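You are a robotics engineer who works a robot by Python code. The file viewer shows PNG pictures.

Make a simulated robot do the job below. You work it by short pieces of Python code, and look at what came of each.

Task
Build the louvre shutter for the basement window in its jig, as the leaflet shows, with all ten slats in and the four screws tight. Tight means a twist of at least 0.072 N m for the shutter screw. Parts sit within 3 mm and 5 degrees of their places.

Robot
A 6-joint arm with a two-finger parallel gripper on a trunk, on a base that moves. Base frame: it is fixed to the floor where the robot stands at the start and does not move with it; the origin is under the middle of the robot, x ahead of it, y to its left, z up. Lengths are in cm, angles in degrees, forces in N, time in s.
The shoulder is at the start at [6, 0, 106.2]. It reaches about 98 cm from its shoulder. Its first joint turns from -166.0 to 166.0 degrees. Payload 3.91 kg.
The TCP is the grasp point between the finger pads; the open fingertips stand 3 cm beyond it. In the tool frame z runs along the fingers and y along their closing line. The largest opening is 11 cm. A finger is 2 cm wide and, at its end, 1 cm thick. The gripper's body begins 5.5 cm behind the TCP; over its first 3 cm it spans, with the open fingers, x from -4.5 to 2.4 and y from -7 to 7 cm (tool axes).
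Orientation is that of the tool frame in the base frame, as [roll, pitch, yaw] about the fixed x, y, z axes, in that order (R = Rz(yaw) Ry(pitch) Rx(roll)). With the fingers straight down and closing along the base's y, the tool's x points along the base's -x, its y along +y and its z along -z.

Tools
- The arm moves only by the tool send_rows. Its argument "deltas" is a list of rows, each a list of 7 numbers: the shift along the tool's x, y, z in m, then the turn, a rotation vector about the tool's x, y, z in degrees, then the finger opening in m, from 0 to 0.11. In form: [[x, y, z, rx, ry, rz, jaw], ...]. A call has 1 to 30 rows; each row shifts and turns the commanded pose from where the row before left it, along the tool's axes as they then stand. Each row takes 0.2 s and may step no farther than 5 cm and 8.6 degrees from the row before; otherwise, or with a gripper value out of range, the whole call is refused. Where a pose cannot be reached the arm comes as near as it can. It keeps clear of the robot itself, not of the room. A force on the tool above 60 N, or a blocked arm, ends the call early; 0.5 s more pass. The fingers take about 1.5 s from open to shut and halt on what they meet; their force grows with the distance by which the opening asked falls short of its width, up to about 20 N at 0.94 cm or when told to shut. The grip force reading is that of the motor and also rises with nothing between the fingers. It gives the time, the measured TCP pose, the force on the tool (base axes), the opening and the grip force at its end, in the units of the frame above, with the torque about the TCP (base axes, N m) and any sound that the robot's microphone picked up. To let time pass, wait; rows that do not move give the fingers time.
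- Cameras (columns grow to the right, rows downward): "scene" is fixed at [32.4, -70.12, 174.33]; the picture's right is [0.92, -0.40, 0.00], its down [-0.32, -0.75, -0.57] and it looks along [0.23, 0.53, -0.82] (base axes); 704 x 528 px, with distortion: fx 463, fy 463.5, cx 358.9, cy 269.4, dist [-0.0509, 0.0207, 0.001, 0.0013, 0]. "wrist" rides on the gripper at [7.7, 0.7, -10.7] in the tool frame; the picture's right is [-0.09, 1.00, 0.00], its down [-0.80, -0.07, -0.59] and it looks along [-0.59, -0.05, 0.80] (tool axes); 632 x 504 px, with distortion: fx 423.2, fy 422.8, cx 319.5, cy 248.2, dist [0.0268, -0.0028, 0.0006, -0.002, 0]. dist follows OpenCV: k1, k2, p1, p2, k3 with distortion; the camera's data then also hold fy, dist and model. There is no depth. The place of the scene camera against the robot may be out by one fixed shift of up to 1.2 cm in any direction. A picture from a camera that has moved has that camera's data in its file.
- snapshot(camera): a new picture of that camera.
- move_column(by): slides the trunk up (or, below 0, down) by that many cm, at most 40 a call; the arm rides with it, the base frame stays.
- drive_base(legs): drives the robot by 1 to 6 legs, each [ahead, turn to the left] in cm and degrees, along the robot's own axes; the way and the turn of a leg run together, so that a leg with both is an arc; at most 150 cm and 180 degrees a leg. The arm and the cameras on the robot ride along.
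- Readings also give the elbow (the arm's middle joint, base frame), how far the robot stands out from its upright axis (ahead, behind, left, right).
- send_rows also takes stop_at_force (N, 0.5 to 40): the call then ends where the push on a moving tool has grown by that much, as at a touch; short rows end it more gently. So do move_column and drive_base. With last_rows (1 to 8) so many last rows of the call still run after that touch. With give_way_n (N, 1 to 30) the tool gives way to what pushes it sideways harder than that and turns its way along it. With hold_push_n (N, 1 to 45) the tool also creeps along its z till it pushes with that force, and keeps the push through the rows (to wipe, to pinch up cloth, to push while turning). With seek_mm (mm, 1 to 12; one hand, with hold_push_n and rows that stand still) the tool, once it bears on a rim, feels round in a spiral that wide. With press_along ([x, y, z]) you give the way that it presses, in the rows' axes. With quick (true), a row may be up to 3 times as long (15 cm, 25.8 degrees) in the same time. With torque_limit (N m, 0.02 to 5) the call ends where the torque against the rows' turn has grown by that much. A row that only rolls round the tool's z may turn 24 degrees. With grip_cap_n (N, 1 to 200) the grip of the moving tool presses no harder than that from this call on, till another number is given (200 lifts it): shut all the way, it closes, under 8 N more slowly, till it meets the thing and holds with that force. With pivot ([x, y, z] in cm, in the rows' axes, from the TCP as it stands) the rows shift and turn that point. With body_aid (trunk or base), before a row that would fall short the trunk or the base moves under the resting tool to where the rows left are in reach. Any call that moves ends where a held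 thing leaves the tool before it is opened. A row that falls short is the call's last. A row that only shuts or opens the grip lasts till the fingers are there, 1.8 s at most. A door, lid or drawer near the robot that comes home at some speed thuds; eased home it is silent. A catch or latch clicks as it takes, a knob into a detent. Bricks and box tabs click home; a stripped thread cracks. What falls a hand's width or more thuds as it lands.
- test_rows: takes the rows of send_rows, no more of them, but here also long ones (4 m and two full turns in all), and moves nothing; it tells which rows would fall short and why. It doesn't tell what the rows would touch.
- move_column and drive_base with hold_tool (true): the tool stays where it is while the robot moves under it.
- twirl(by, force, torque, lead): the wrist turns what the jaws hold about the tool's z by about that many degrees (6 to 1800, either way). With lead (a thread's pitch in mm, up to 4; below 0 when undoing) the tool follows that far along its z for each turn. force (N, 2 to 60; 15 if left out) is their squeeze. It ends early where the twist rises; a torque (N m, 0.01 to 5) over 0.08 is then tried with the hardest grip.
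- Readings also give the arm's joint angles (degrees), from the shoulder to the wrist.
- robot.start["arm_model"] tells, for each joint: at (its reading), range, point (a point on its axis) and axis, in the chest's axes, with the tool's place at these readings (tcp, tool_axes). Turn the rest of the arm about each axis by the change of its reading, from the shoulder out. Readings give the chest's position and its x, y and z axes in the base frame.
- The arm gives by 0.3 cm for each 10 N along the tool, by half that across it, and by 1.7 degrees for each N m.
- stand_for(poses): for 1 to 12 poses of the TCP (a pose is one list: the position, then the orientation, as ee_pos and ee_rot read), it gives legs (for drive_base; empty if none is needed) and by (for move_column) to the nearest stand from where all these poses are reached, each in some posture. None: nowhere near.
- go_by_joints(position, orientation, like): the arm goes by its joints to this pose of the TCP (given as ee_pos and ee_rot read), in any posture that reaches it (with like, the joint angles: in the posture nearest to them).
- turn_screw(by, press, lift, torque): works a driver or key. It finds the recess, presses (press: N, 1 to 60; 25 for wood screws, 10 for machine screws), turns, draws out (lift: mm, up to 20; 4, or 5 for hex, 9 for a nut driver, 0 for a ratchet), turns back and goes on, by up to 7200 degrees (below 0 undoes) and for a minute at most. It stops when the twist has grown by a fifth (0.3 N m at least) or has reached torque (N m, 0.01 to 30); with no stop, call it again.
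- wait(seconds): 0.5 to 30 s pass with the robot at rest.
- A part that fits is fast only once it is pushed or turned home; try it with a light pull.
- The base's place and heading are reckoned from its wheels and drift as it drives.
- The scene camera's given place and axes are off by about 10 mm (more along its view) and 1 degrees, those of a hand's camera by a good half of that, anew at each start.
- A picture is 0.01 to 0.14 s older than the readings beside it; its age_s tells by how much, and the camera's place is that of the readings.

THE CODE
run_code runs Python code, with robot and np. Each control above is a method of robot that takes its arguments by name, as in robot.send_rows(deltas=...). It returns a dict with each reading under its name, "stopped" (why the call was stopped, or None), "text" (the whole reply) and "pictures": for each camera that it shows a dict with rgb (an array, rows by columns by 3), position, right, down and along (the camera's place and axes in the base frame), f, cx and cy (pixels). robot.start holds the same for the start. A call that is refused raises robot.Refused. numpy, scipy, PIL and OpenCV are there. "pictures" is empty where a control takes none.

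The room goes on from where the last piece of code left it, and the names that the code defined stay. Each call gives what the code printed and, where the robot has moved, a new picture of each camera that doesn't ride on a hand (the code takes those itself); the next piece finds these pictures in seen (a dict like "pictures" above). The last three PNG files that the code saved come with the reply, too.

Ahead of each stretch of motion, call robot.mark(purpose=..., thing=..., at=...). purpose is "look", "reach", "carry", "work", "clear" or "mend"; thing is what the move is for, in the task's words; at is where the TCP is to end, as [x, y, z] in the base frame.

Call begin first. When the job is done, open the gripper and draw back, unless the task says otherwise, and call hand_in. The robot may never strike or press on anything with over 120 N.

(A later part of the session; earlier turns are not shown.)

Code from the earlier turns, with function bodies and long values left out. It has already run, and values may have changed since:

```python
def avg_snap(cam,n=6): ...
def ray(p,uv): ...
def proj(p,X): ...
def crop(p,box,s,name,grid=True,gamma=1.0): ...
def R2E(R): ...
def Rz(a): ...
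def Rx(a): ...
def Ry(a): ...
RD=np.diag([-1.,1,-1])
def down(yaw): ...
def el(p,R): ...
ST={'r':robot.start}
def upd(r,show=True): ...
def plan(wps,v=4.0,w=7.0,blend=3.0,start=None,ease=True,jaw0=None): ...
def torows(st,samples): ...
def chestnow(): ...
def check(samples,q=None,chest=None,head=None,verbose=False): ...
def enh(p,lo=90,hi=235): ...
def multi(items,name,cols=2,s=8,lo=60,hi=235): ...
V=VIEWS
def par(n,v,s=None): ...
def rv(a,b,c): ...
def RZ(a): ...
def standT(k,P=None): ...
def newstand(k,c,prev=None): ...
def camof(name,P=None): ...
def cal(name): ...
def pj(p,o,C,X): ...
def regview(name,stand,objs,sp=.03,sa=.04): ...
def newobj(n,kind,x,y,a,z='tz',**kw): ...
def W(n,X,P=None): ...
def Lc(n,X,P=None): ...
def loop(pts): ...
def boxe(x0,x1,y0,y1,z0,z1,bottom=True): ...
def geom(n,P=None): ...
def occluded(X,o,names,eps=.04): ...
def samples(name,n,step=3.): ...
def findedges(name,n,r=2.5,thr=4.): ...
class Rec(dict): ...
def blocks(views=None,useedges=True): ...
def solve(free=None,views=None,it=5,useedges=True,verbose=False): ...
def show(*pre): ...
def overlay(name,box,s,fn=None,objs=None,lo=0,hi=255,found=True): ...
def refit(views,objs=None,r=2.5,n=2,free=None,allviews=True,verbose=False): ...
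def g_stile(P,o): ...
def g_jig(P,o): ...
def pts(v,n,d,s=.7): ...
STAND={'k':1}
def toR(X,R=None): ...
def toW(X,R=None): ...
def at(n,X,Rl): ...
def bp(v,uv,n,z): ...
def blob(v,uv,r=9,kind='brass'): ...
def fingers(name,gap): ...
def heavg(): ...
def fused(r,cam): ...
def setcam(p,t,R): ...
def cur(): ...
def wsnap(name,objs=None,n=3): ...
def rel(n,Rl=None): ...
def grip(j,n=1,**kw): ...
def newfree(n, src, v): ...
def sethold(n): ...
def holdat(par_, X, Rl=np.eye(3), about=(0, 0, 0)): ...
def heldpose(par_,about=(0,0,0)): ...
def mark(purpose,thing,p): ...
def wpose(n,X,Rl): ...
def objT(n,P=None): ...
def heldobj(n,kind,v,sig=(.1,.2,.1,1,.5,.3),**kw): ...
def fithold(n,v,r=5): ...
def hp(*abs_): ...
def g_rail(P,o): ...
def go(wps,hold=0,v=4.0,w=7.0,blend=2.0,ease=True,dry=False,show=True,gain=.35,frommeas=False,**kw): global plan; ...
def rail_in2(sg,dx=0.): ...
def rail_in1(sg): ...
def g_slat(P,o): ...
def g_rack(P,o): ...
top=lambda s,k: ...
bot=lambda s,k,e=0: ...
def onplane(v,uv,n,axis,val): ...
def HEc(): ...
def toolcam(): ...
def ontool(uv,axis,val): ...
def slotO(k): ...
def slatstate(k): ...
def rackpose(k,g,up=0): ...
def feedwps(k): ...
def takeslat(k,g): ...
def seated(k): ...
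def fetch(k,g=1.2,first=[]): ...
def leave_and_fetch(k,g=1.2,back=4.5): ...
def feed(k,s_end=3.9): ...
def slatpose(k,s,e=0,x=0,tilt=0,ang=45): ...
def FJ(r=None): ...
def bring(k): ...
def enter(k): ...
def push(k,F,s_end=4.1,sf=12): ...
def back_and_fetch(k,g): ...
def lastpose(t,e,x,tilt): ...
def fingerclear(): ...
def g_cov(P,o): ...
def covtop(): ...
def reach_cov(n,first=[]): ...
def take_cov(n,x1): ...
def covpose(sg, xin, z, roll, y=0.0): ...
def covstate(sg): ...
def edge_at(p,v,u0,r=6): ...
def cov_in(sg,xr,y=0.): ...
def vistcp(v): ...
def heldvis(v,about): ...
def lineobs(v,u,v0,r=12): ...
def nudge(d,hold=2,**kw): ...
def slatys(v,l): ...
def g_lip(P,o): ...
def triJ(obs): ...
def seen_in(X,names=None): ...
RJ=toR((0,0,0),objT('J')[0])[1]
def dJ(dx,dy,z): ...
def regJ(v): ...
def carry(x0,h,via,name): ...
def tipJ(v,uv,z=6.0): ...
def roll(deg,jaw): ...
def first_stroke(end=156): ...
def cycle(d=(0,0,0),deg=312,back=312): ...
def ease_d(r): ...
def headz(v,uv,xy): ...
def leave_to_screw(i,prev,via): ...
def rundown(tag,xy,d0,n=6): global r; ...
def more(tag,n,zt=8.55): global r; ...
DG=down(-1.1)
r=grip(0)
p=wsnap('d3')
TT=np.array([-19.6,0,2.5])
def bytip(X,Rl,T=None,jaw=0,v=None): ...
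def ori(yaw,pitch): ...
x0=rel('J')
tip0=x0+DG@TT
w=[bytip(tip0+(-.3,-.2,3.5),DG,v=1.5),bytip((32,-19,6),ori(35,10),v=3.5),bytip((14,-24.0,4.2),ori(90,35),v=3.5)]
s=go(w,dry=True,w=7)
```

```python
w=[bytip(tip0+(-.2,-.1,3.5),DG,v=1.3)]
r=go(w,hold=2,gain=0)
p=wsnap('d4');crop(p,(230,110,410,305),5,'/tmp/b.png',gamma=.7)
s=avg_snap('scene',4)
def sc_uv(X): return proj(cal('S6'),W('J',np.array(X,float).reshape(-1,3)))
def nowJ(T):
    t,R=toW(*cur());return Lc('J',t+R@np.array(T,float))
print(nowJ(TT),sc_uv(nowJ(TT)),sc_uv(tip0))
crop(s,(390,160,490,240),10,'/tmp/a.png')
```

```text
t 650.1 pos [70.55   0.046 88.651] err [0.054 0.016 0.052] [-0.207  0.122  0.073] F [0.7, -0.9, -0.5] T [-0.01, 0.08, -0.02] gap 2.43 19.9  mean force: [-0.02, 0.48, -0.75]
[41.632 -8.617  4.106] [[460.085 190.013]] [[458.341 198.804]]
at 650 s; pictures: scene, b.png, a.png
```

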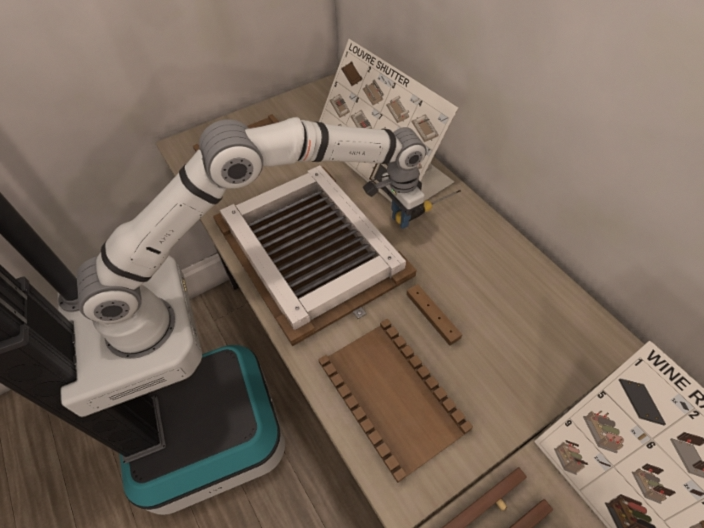

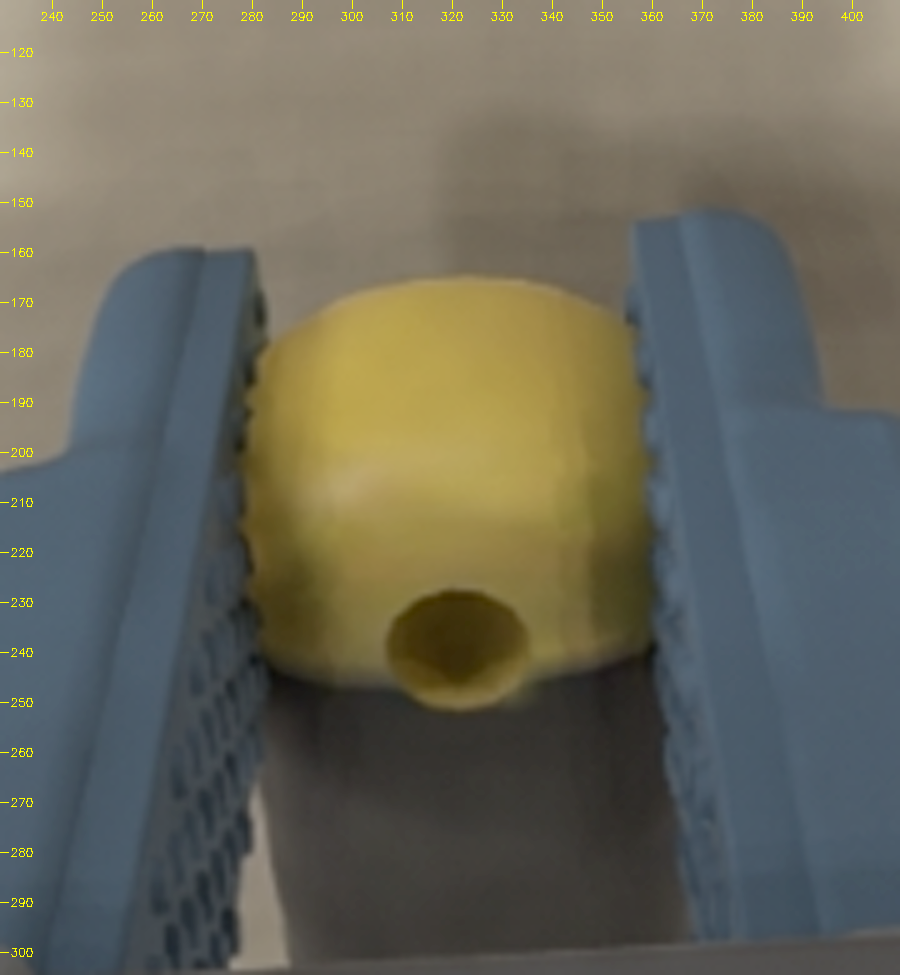

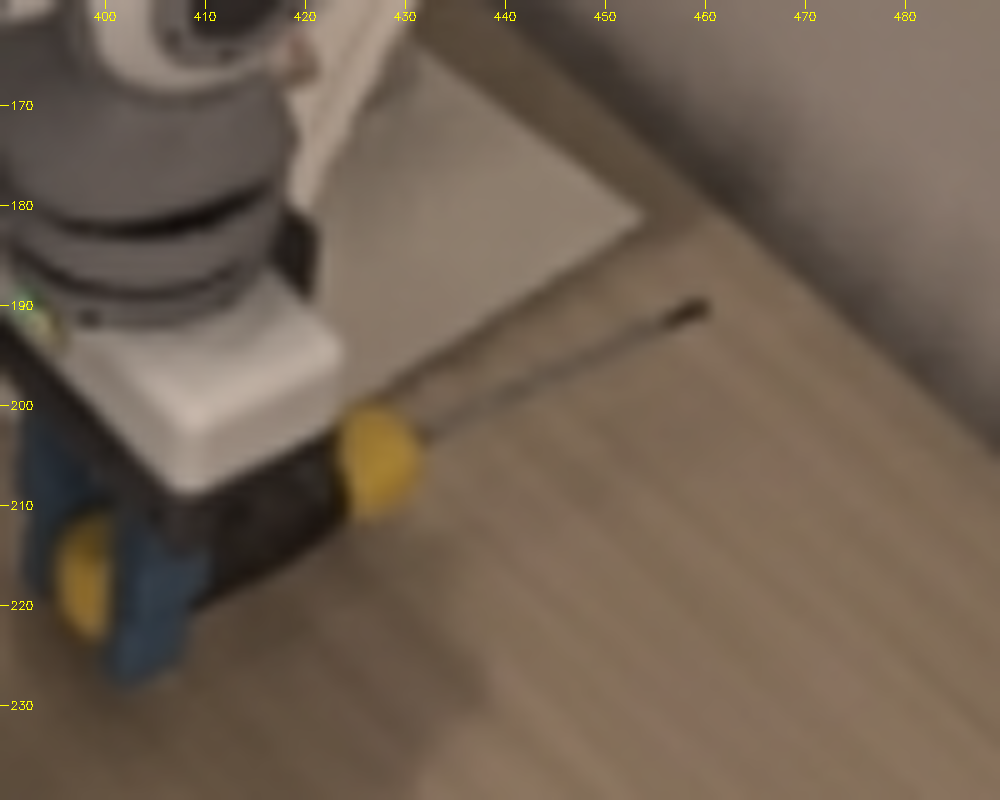

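```python
w=[bytip((32,-19,6),ori(35,10),v=3.5),bytip((14.6,-23.8,4.2),ori(88,34),v=3.5),bytip((14,-22.6,1.5),ori(90,35),v=1.2)]
mark('carry','screwdriver',w[-1][0])
r=go(w,hold=2,gain=0,w=7)
print(nowJ(TT),sc_uv(nowJ(TT)),r['joint angles'])
s=avg_snap('scene',4);crop(s,(370,215,490,325),8,'/tmp/a.png')
p=wsnap('d5');crop(p,(0,0,632,320),2.2,'/tmp/b.png')
```

```text
t 654.6 pos [ 67.648 -29.844  97.003] err [-0.138  0.043  0.221] [-0.287 -0.225 -0.129] F [0.4, 0.8, -0.7] T [-0.09, -0.02, 0.0] gap 2.43 20.4  mean force: [-0.53, -0.12, -0.5]
[ 13.944 -22.608   1.639] [[407.31  279.336]] [16.1, 41.5, 0.0, 69.5, -37.7, 57.7, -98.7]
at 655 s; pictures: scene, a.png, b.png
```

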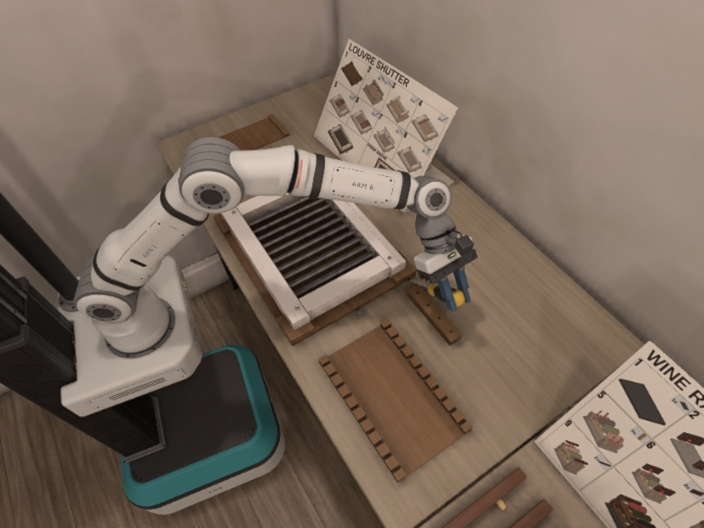

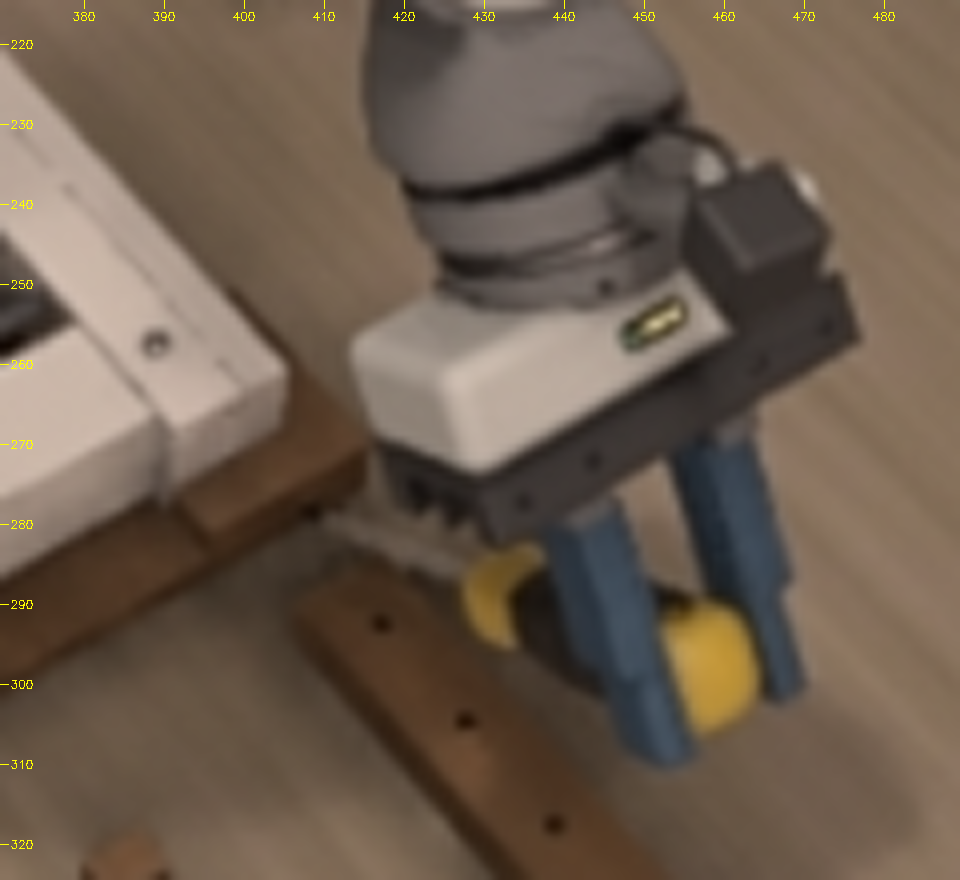

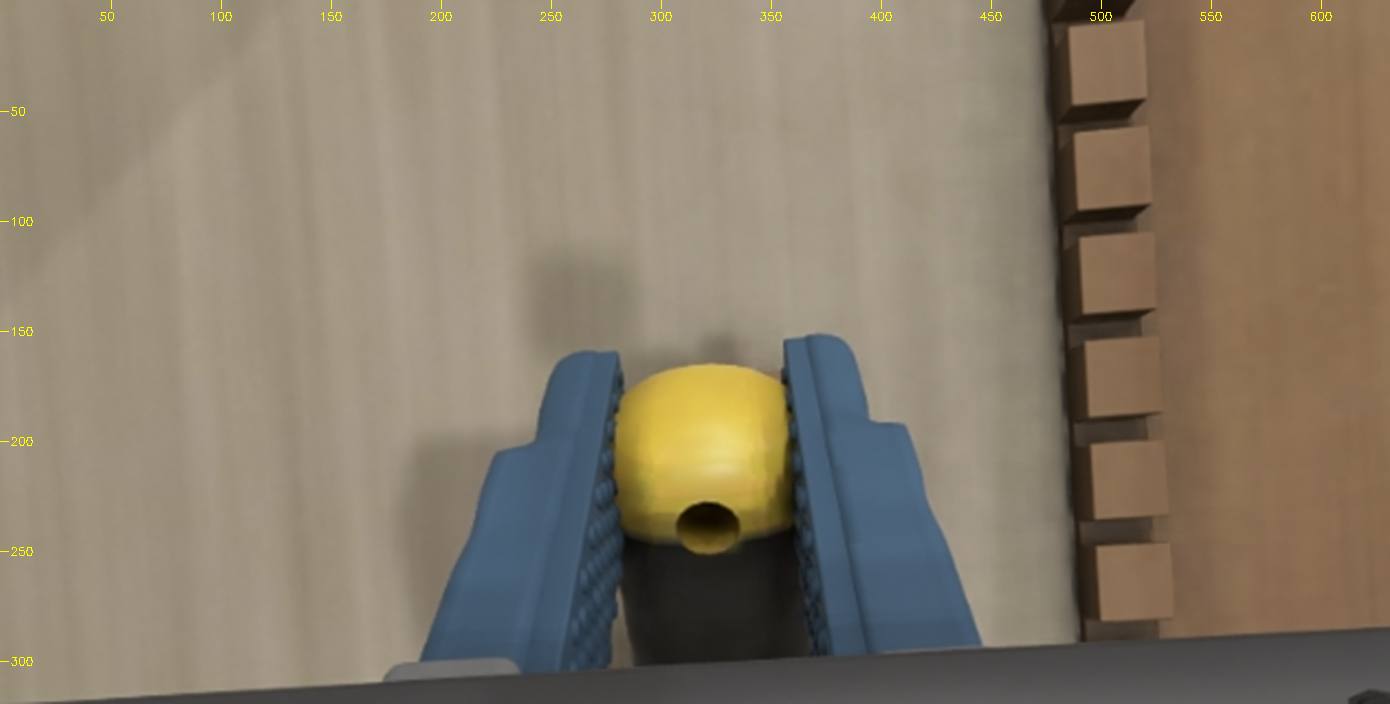

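```python
PV=np.array([0,0,1.5]);LL=19.63
def Tof(al,pv=None): 
    pv=PV if pv is None else pv
    return pv+LL*np.array([-np.sin(np.radians(al)),0,np.cos(np.radians(al))])
def pitch_of(al): return 35*max(al-8,0)/79
w=[bytip((14,-22.05,1.3),ori(90,35),v=.4)]
for al in (80,72,64,56,49): w.append(bytip((14,-22.05,1.3),ori(90,pitch_of(al)),Tof(al),v=.8))
mark('work','screwdriver',bytip((14,-22.3,1.3),ori(90,0),Tof(0))[0])
r=go(w,hold=2,gain=0,ease=False,stop_at_force=12,grip_cap_n=12)
print(nowJ(Tof(49)),sc_uv(nowJ(Tof(49))))
s=avg_snap('scene',4);crop(s,(370,215,490,325),8,'/tmp/a.png')
p=wsnap('d6');crop(p,(200,130,440,310),5,'/tmp/b.png')
```

```text
t 658.3 pos [ 66.68  -24.475 101.793] err [-0.114 -0.076  0.22 ] [-0.265  0.02   0.118] F [0.5, -1.0, -0.8] T [-0.23, -0.01, 0.07] gap 2.44 12.1  mean force: [-0.07, -1.45, -0.72]
[ 13.833 -22.187   1.477] [[405.83  278.716]]
at 658 s; pictures: scene, a.png, b.png
```

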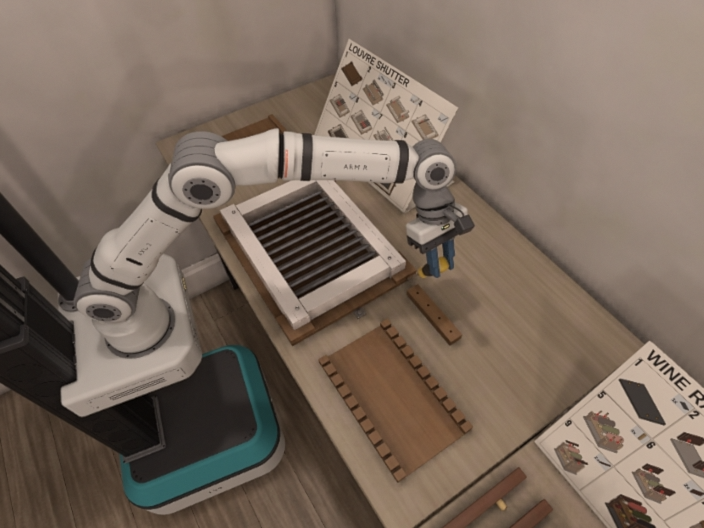

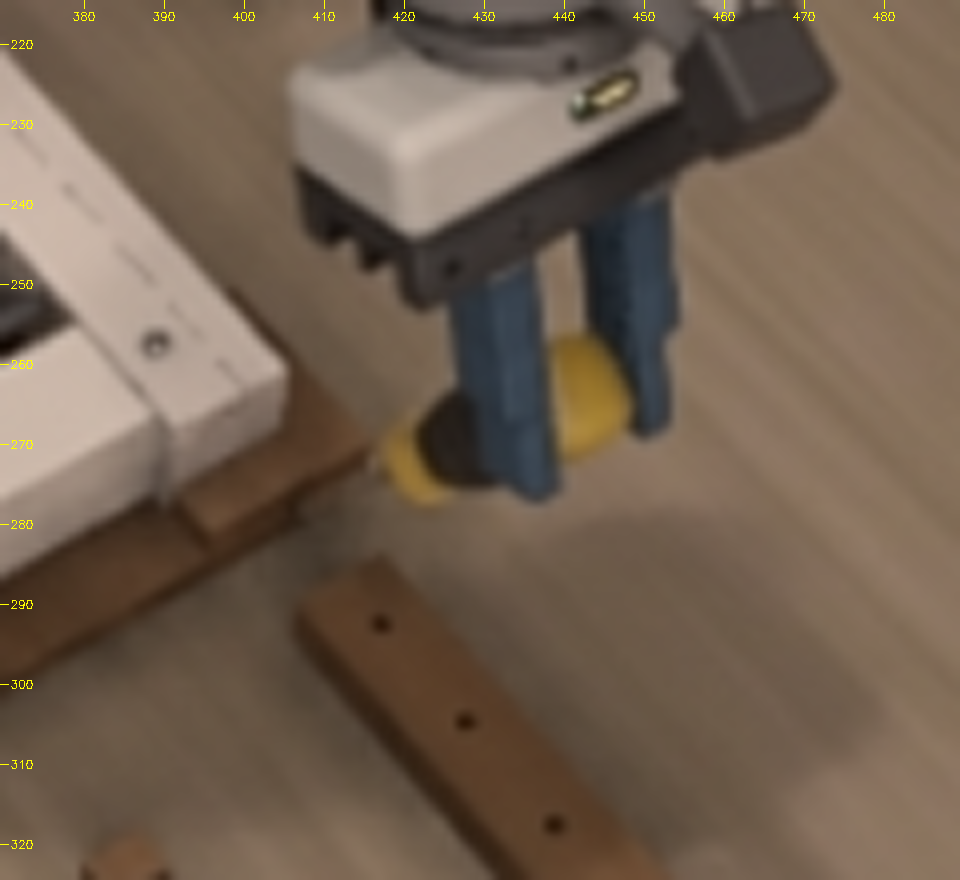

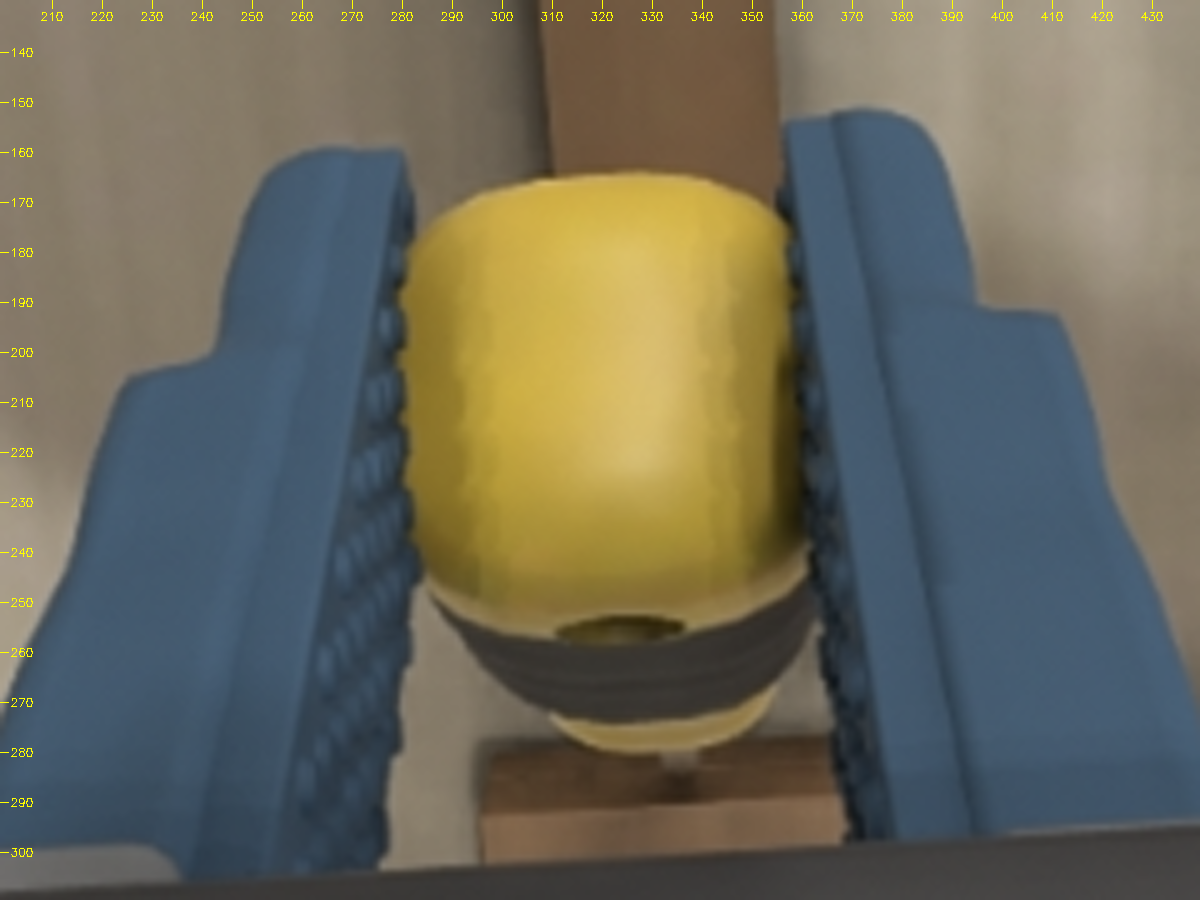

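```python
def tuv(X): return proj(toolcam(),np.array(X,float).reshape(-1,3))
def ax(al): a=np.radians(al);return np.array([-np.sin(a),0,np.cos(a)]),np.array([-np.cos(a),0,-np.sin(a)])
for al in (87,52,49,46):
    a,n=ax(al);print(al,'hole',tuv(PV+.34*a+1.57*n),'tip',tuv(Tof(al)))
regview('d6',STAND['k'],['J'],.045,.04)
X=onplane('d6',[(336,288.5)],'J',1,-22.03);print(X)
t,R=toW(*cur());print(R.T@(W('J',X[0])-t))
for z in (14,14.4,14.8): print(ontool([(336,288.5)],2,z))
print(ontool([(330,280),(309,272),(355,269)],2,7.3))
```

```text
87 hole [[321.701 240.881]] tip [[345.869 467.184]]
52 hole [[323.671 251.686]] tip [[337.174 295.717]]
49 hole [[323.786 251.736]] tip [[336.416 282.633]]
46 hole [[323.891 251.654]] tip [[335.65  269.639]]
[[ 13.88  -22.03    2.252]]
[-14.719  -0.047  13.593]
[[-15.086  -0.058  14.   ]]
[[-15.446  -0.069  14.4  ]]
[[-15.807  -0.08   14.8  ]]
[[-8.381 -0.173  7.3  ]
 [-7.712 -1.286  7.3  ]
 [-7.694  1.243  7.3  ]]
at 658 s; pictures: none, as the robot has not moved
```

```python
w=[]
for al,y in ((42,-22.06),(34,-22.1),(26,-22.14),(18,-22.2),(10,-22.26),(3,-22.3)): w.append(bytip((14,y,1.0),ori(90,pitch_of(al)),Tof(al),v=.9))
r=go(w,hold=2,gain=0,ease=False,stop_at_force=12)
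print(nowJ(Tof(3)),sc_uv(nowJ(Tof(3))),rel('J',down(90)))
s=avg_snap('scene',4);crop(s,(370,195,490,305),8,'/tmp/a.png')
p=wsnap('d7');crop(p,(220,50,420,270),5,'/tmp/b.png')
print(tuv(Tof(0)),tuv(Tof(3)))
```

```text
t 662.4 pos [ 65.261 -16.214 104.088] err [-0.054  0.    -0.007] [-0.133 -0.143 -0.17 ] F [-0.5, -0.9, -1.1] T [-0.14, -0.02, 0.02] gap 2.44 11.9  mean force: [-0.14, -0.74, -1.4]
[ 13.993 -22.348   0.99 ] [[406.647 280.014]] (array([ 13.947, -23.317,  22.096]), array([-0.156, -0.117, -0.17 ]))
[[321.484  59.939]] [[322.641  75.455]]
at 662 s; pictures: scene, a.png, b.png
```

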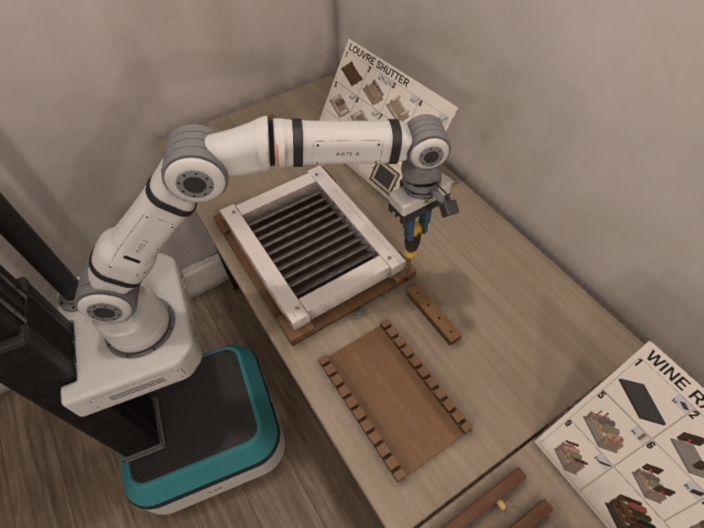

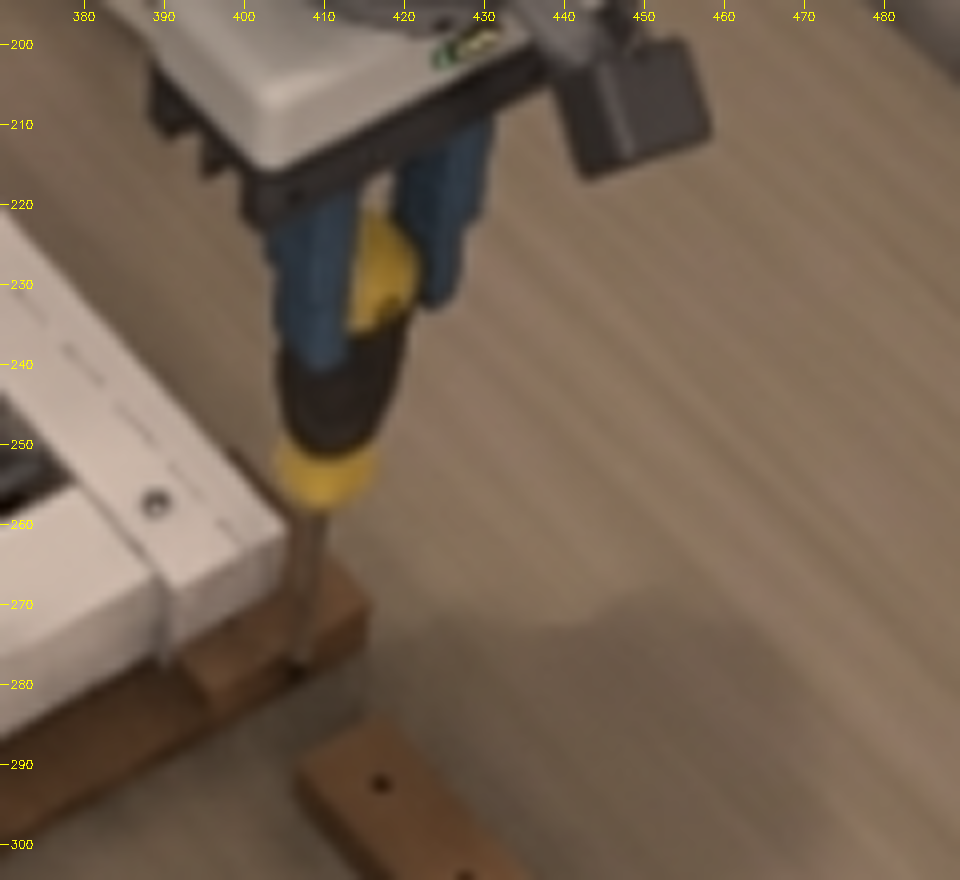

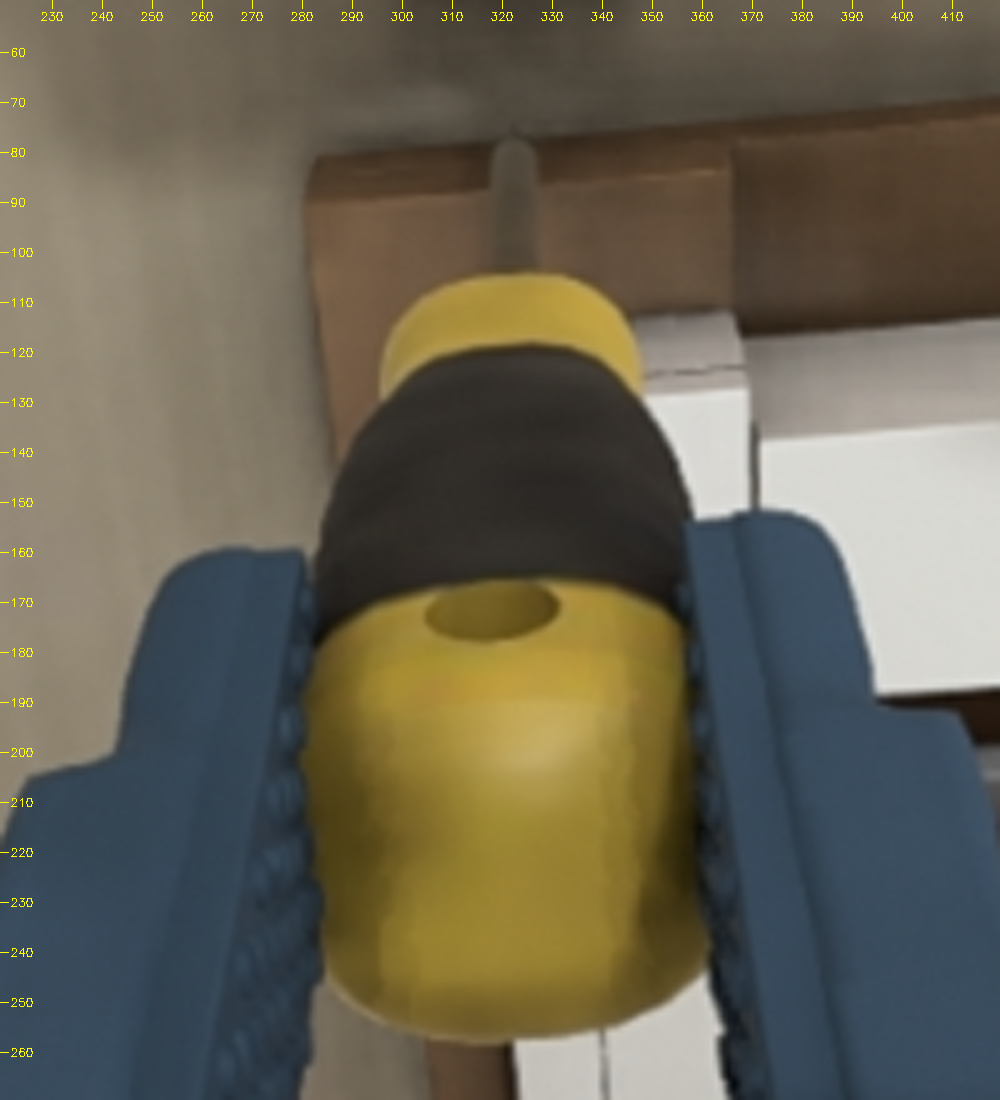

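```python
c=toolcam();print({k:np.round(c[k],3) for k in('position','along')})
def atdepth(uv,D):
    d=ray(c,[uv])[0];return c['position']+d*D/(d@c['along'])
h0=ontool([(321.3,239.3)],2,-0.03)[0];D0_=(h0-c['position'])@c['along'];print(h0,D0_)
for wpx in (26.8,27.1,27.4): print(wpx,atdepth((318.1,171.6),D0_*27.9/wpx))
# silhouette fit with a lathe model: s from the butt
PROF=np.array([(0,.3),(.15,.85),(.45,1.27),(.95,1.6),(1.6,1.65),(2.6,1.63),(3.85,1.62),(5.1,1.59),(6.5,1.49),(8.1,1.22),(8.6,1.25),(9.3,1.37),(10.0,1.25),(10.5,.8),(10.55,.3),(19.4,.3),(20.1,.27),(20.55,.08)])
def sil(bx,bz,al,dy=0,ty=0):
    a,n=ax(al);out=[]
    th=np.linspace(0,2*np.pi,48,endpoint=False)
    for s_,r_ in PROF:
        C=np.array([bx,dy+ty*s_/20.55,bz])+a*s_
        out.append(tuv(C+r_*(np.outer(np.cos(th),n)+np.outer(np.sin(th),[0,1,0]))))
    return np.array(out)
def feats(x):
    S=sil(*x);return np.array([S[:6,:,1].max(),S[10:14,:,1].min(),S[9,:,1].min(),S[15:,:,1].min()])
for x in [(0,.45,3),(-.2,.45,3),(-.2,.7,3),(0,.7,3.5)]: print(x,feats(x))
print('seen 258.0 104.0 118.3 75.8')
for v,(bx,bz,al) in [('d3',(1.05,1.45,87)),('d6',(.65,.8,49.6))]:
    S=sil(bx,bz,al);print(v,S[:6,:,1].min(),S[10:14,:,1].max())
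```

```text
{'position': array([  7.116,   0.609, -10.614]), 'along': array([-0.594, -0.053,  0.803])}
[-0.376 -0.009 -0.03 ] 12.978331957022043
26.8 [ 1.056 -0.     1.693]
27.1 [1.123 0.007 1.556]
27.4 [1.189 0.013 1.423]
(0, 0.45, 3) [246.614  96.527 107.976  73.968]
(-0.2, 0.45, 3) [251.349 100.661 112.369  76.96 ]
(-0.2, 0.7, 3) [246.971  99.061 110.523  75.993]
(0, 0.7, 3.5) [242.846  96.727 107.674  75.655]
seen 258.0 104.0 118.3 75.8
d3 166.17407658498527 388.389929531691
d6 161.45374971939674 283.553501361002
at 662 s; pictures: none, as the robot has not moved
```

```python
from scipy.optimize import least_squares
def fitdrv(seen,hole=None,x0=(-.4,.15,2)):
    def f(x):
        a,n=ax(x[2]);res=list((feats(x)-seen)/np.array([2,1.5,3,.5]))
        if hole is not None:
            H=np.array([x[0],0,x[1]])+1.45*a-1.57*n
            res+=[(tuv(H)[0,1]-hole[0])/1.5,(H[2]-hole[1])/.15]
        return res
    s=least_squares(f,x0,diff_step=1e-3);a,n=ax(s.x[2]);return s.x,np.array([s.x[0],0,s.x[1]])+20.55*a,s.fun
print(fitdrv(np.array([258,104,118.3,75.8]),(171.6,1.56)))
s7=s
crop(V['d7'],(305,62,340,97),24,'/tmp/b.png',gamma=.5);crop(s,(395,262,420,287),32,'/tmp/a.png',gamma=.5)
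```

```text
(array([-0.436,  0.191,  1.93 ]), array([-1.129,  0.   , 20.73 ]), array([ 1.468, -0.359, -0.668,  0.1  , -0.536,  0.888]))
at 662 s; pictures: b.png, a.png
```

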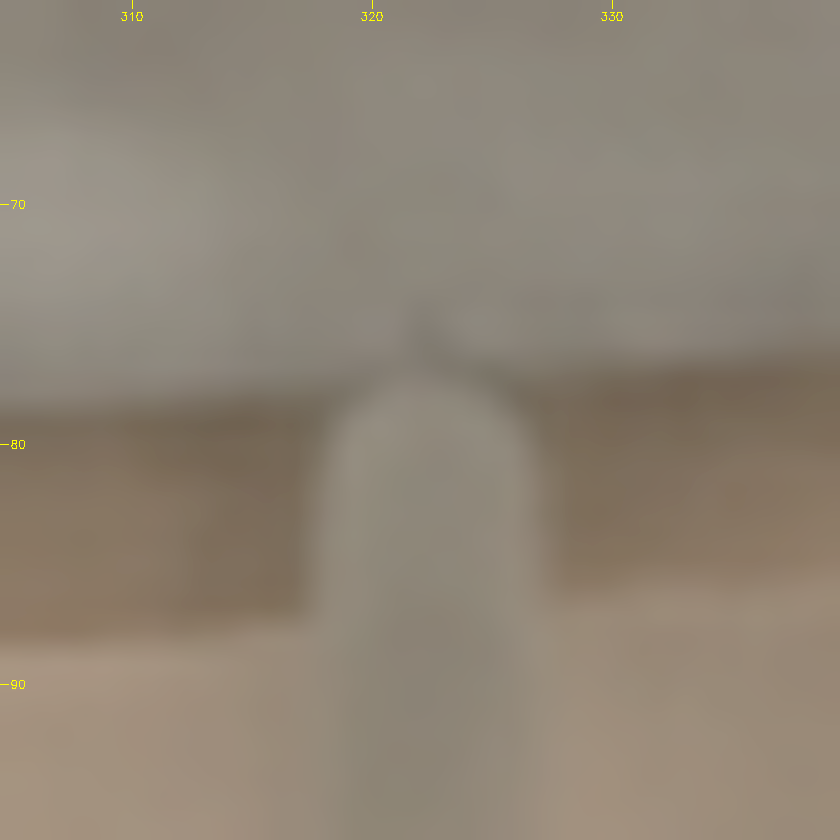

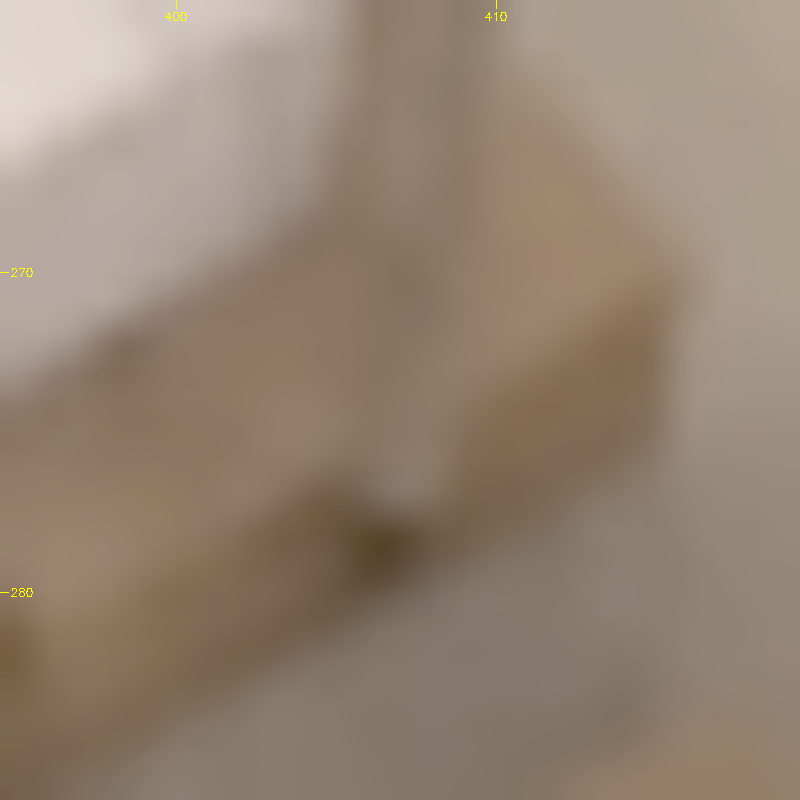

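```python
print(ontool([(322.4,81.4)],2,19.55))
p0,R0=ST['cmd']
r=go([(p0+RJ@np.array([0,1.05,0]),R0,0,.3)],ease=False,hold=2,gain=0,stop_at_force=8)
p=wsnap('d8');crop(p,(220,40,420,270),5,'/tmp/a.png');crop(p,(305,47,340,82),24,'/tmp/b.png',gamma=.5)
print(tuv([(0,0,19.55),(0,0,20.75)]))
```

```text
[[-1.013 -0.017 19.55 ]]
t 663.8 pos [ 65.098 -15.264 104.159] err [-0.03  -0.084  0.064] [-0.179 -0.205 -0.086] F [0.6, -0.8, -0.1] T [-0.18, -0.02, 0.0] gap 2.44 12.5  mean force: [0.18, -1.29, -0.62]
[[321.458  65.645]
 [321.478  61.267]]
at 664 s; pictures: scene, a.png, b.png
```

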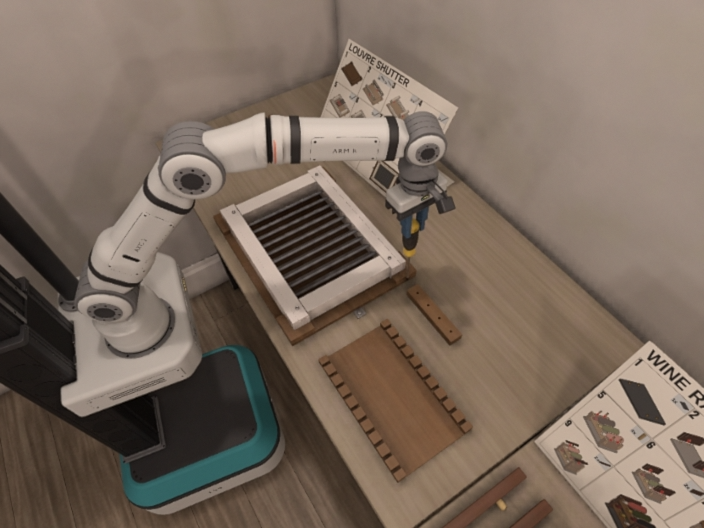

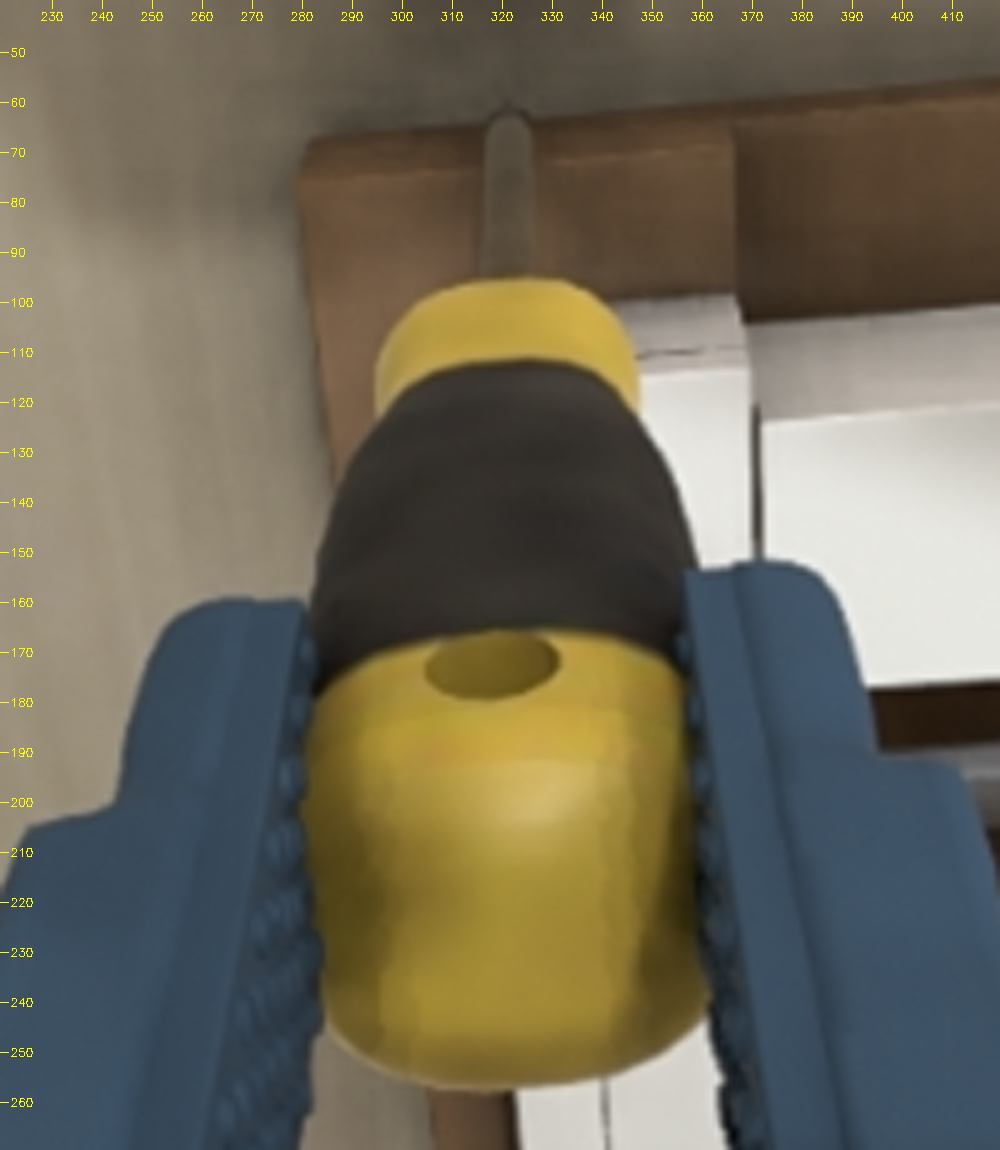

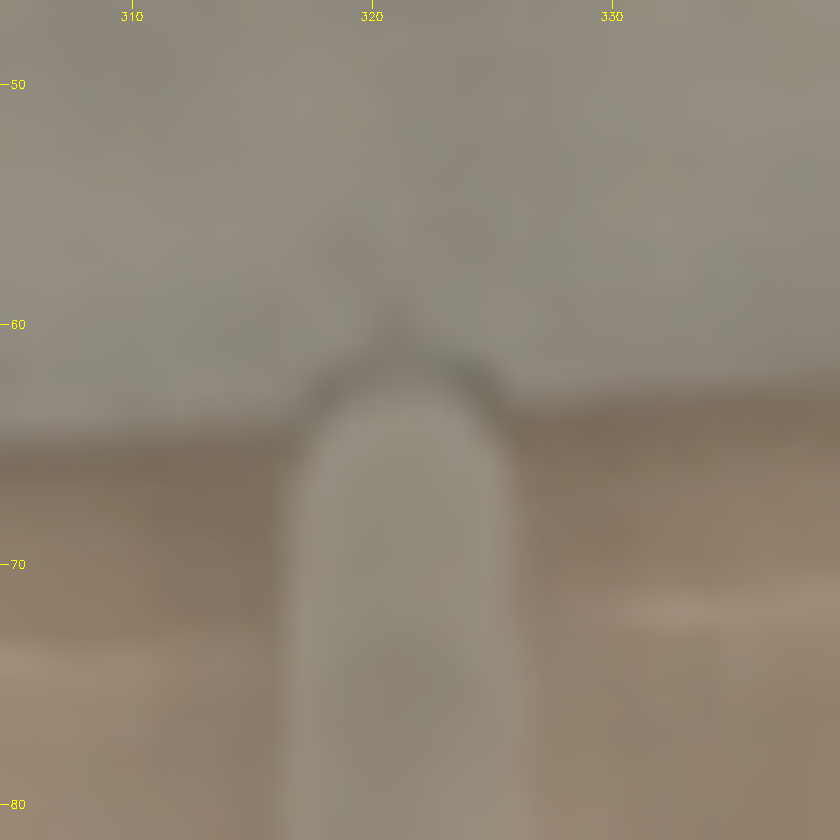

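```python
DP=down(90);TD=np.array([-.04,-.02,20.75])
HEAD={'FR':(12.31,-17.2),'NR':(-12.33,-17.18),'NL':(-12.32,17.27),'FL':(12.29,17.21)}
ST['cmd']=cur();x=nowJ(TD);print(x)
w=[bytip(x+(0,-.35,.3),DP,TD,v=.4),bytip((13.8,-22.3,7.6),DP,TD,v=2.5),bytip((12.4,-17.5,7.6),DP,TD,v=2.5),bytip((*HEAD['FR'],6.7),DP,TD,v=.8)]
mark('carry','screwdriver',w[-1][0])
r=go(w,hold=3,gain=0,grip_cap_n=200)
print(nowJ(TD),rel('J',DP))
p=wsnap('e1');crop(p,(0,0,632,320),2.2,'/tmp/a.png');crop(p,(303,43,340,80),24,'/tmp/b.png')
s=avg_snap('scene',4);crop(s,(375,240,405,270),28,'/tmp/c.png');print(sc_uv(nowJ(TD)),sc_uv((*HEAD['FR'],5.77)))
```

```text
[ 14.037 -22.391   1.417]
t 666.3 pos [ 62.483 -10.405 109.582] err [-0.068  0.122  0.139] [ 0.298  0.16  -0.156] F [0.0, 0.0, -1.3] T [-0.02, 0.04, 0.01] gap 2.42 19.5  mean force: [-0.14, -0.04, -0.99]
[ 12.228 -16.951   6.84 ] (array([ 12.245, -17.107,  27.589]), array([ 0.321,  0.104, -0.156]))
[[388.296 253.513]] [[389.056 256.821]]
at 666 s; pictures: scene, a.png, b.png, c.png
```

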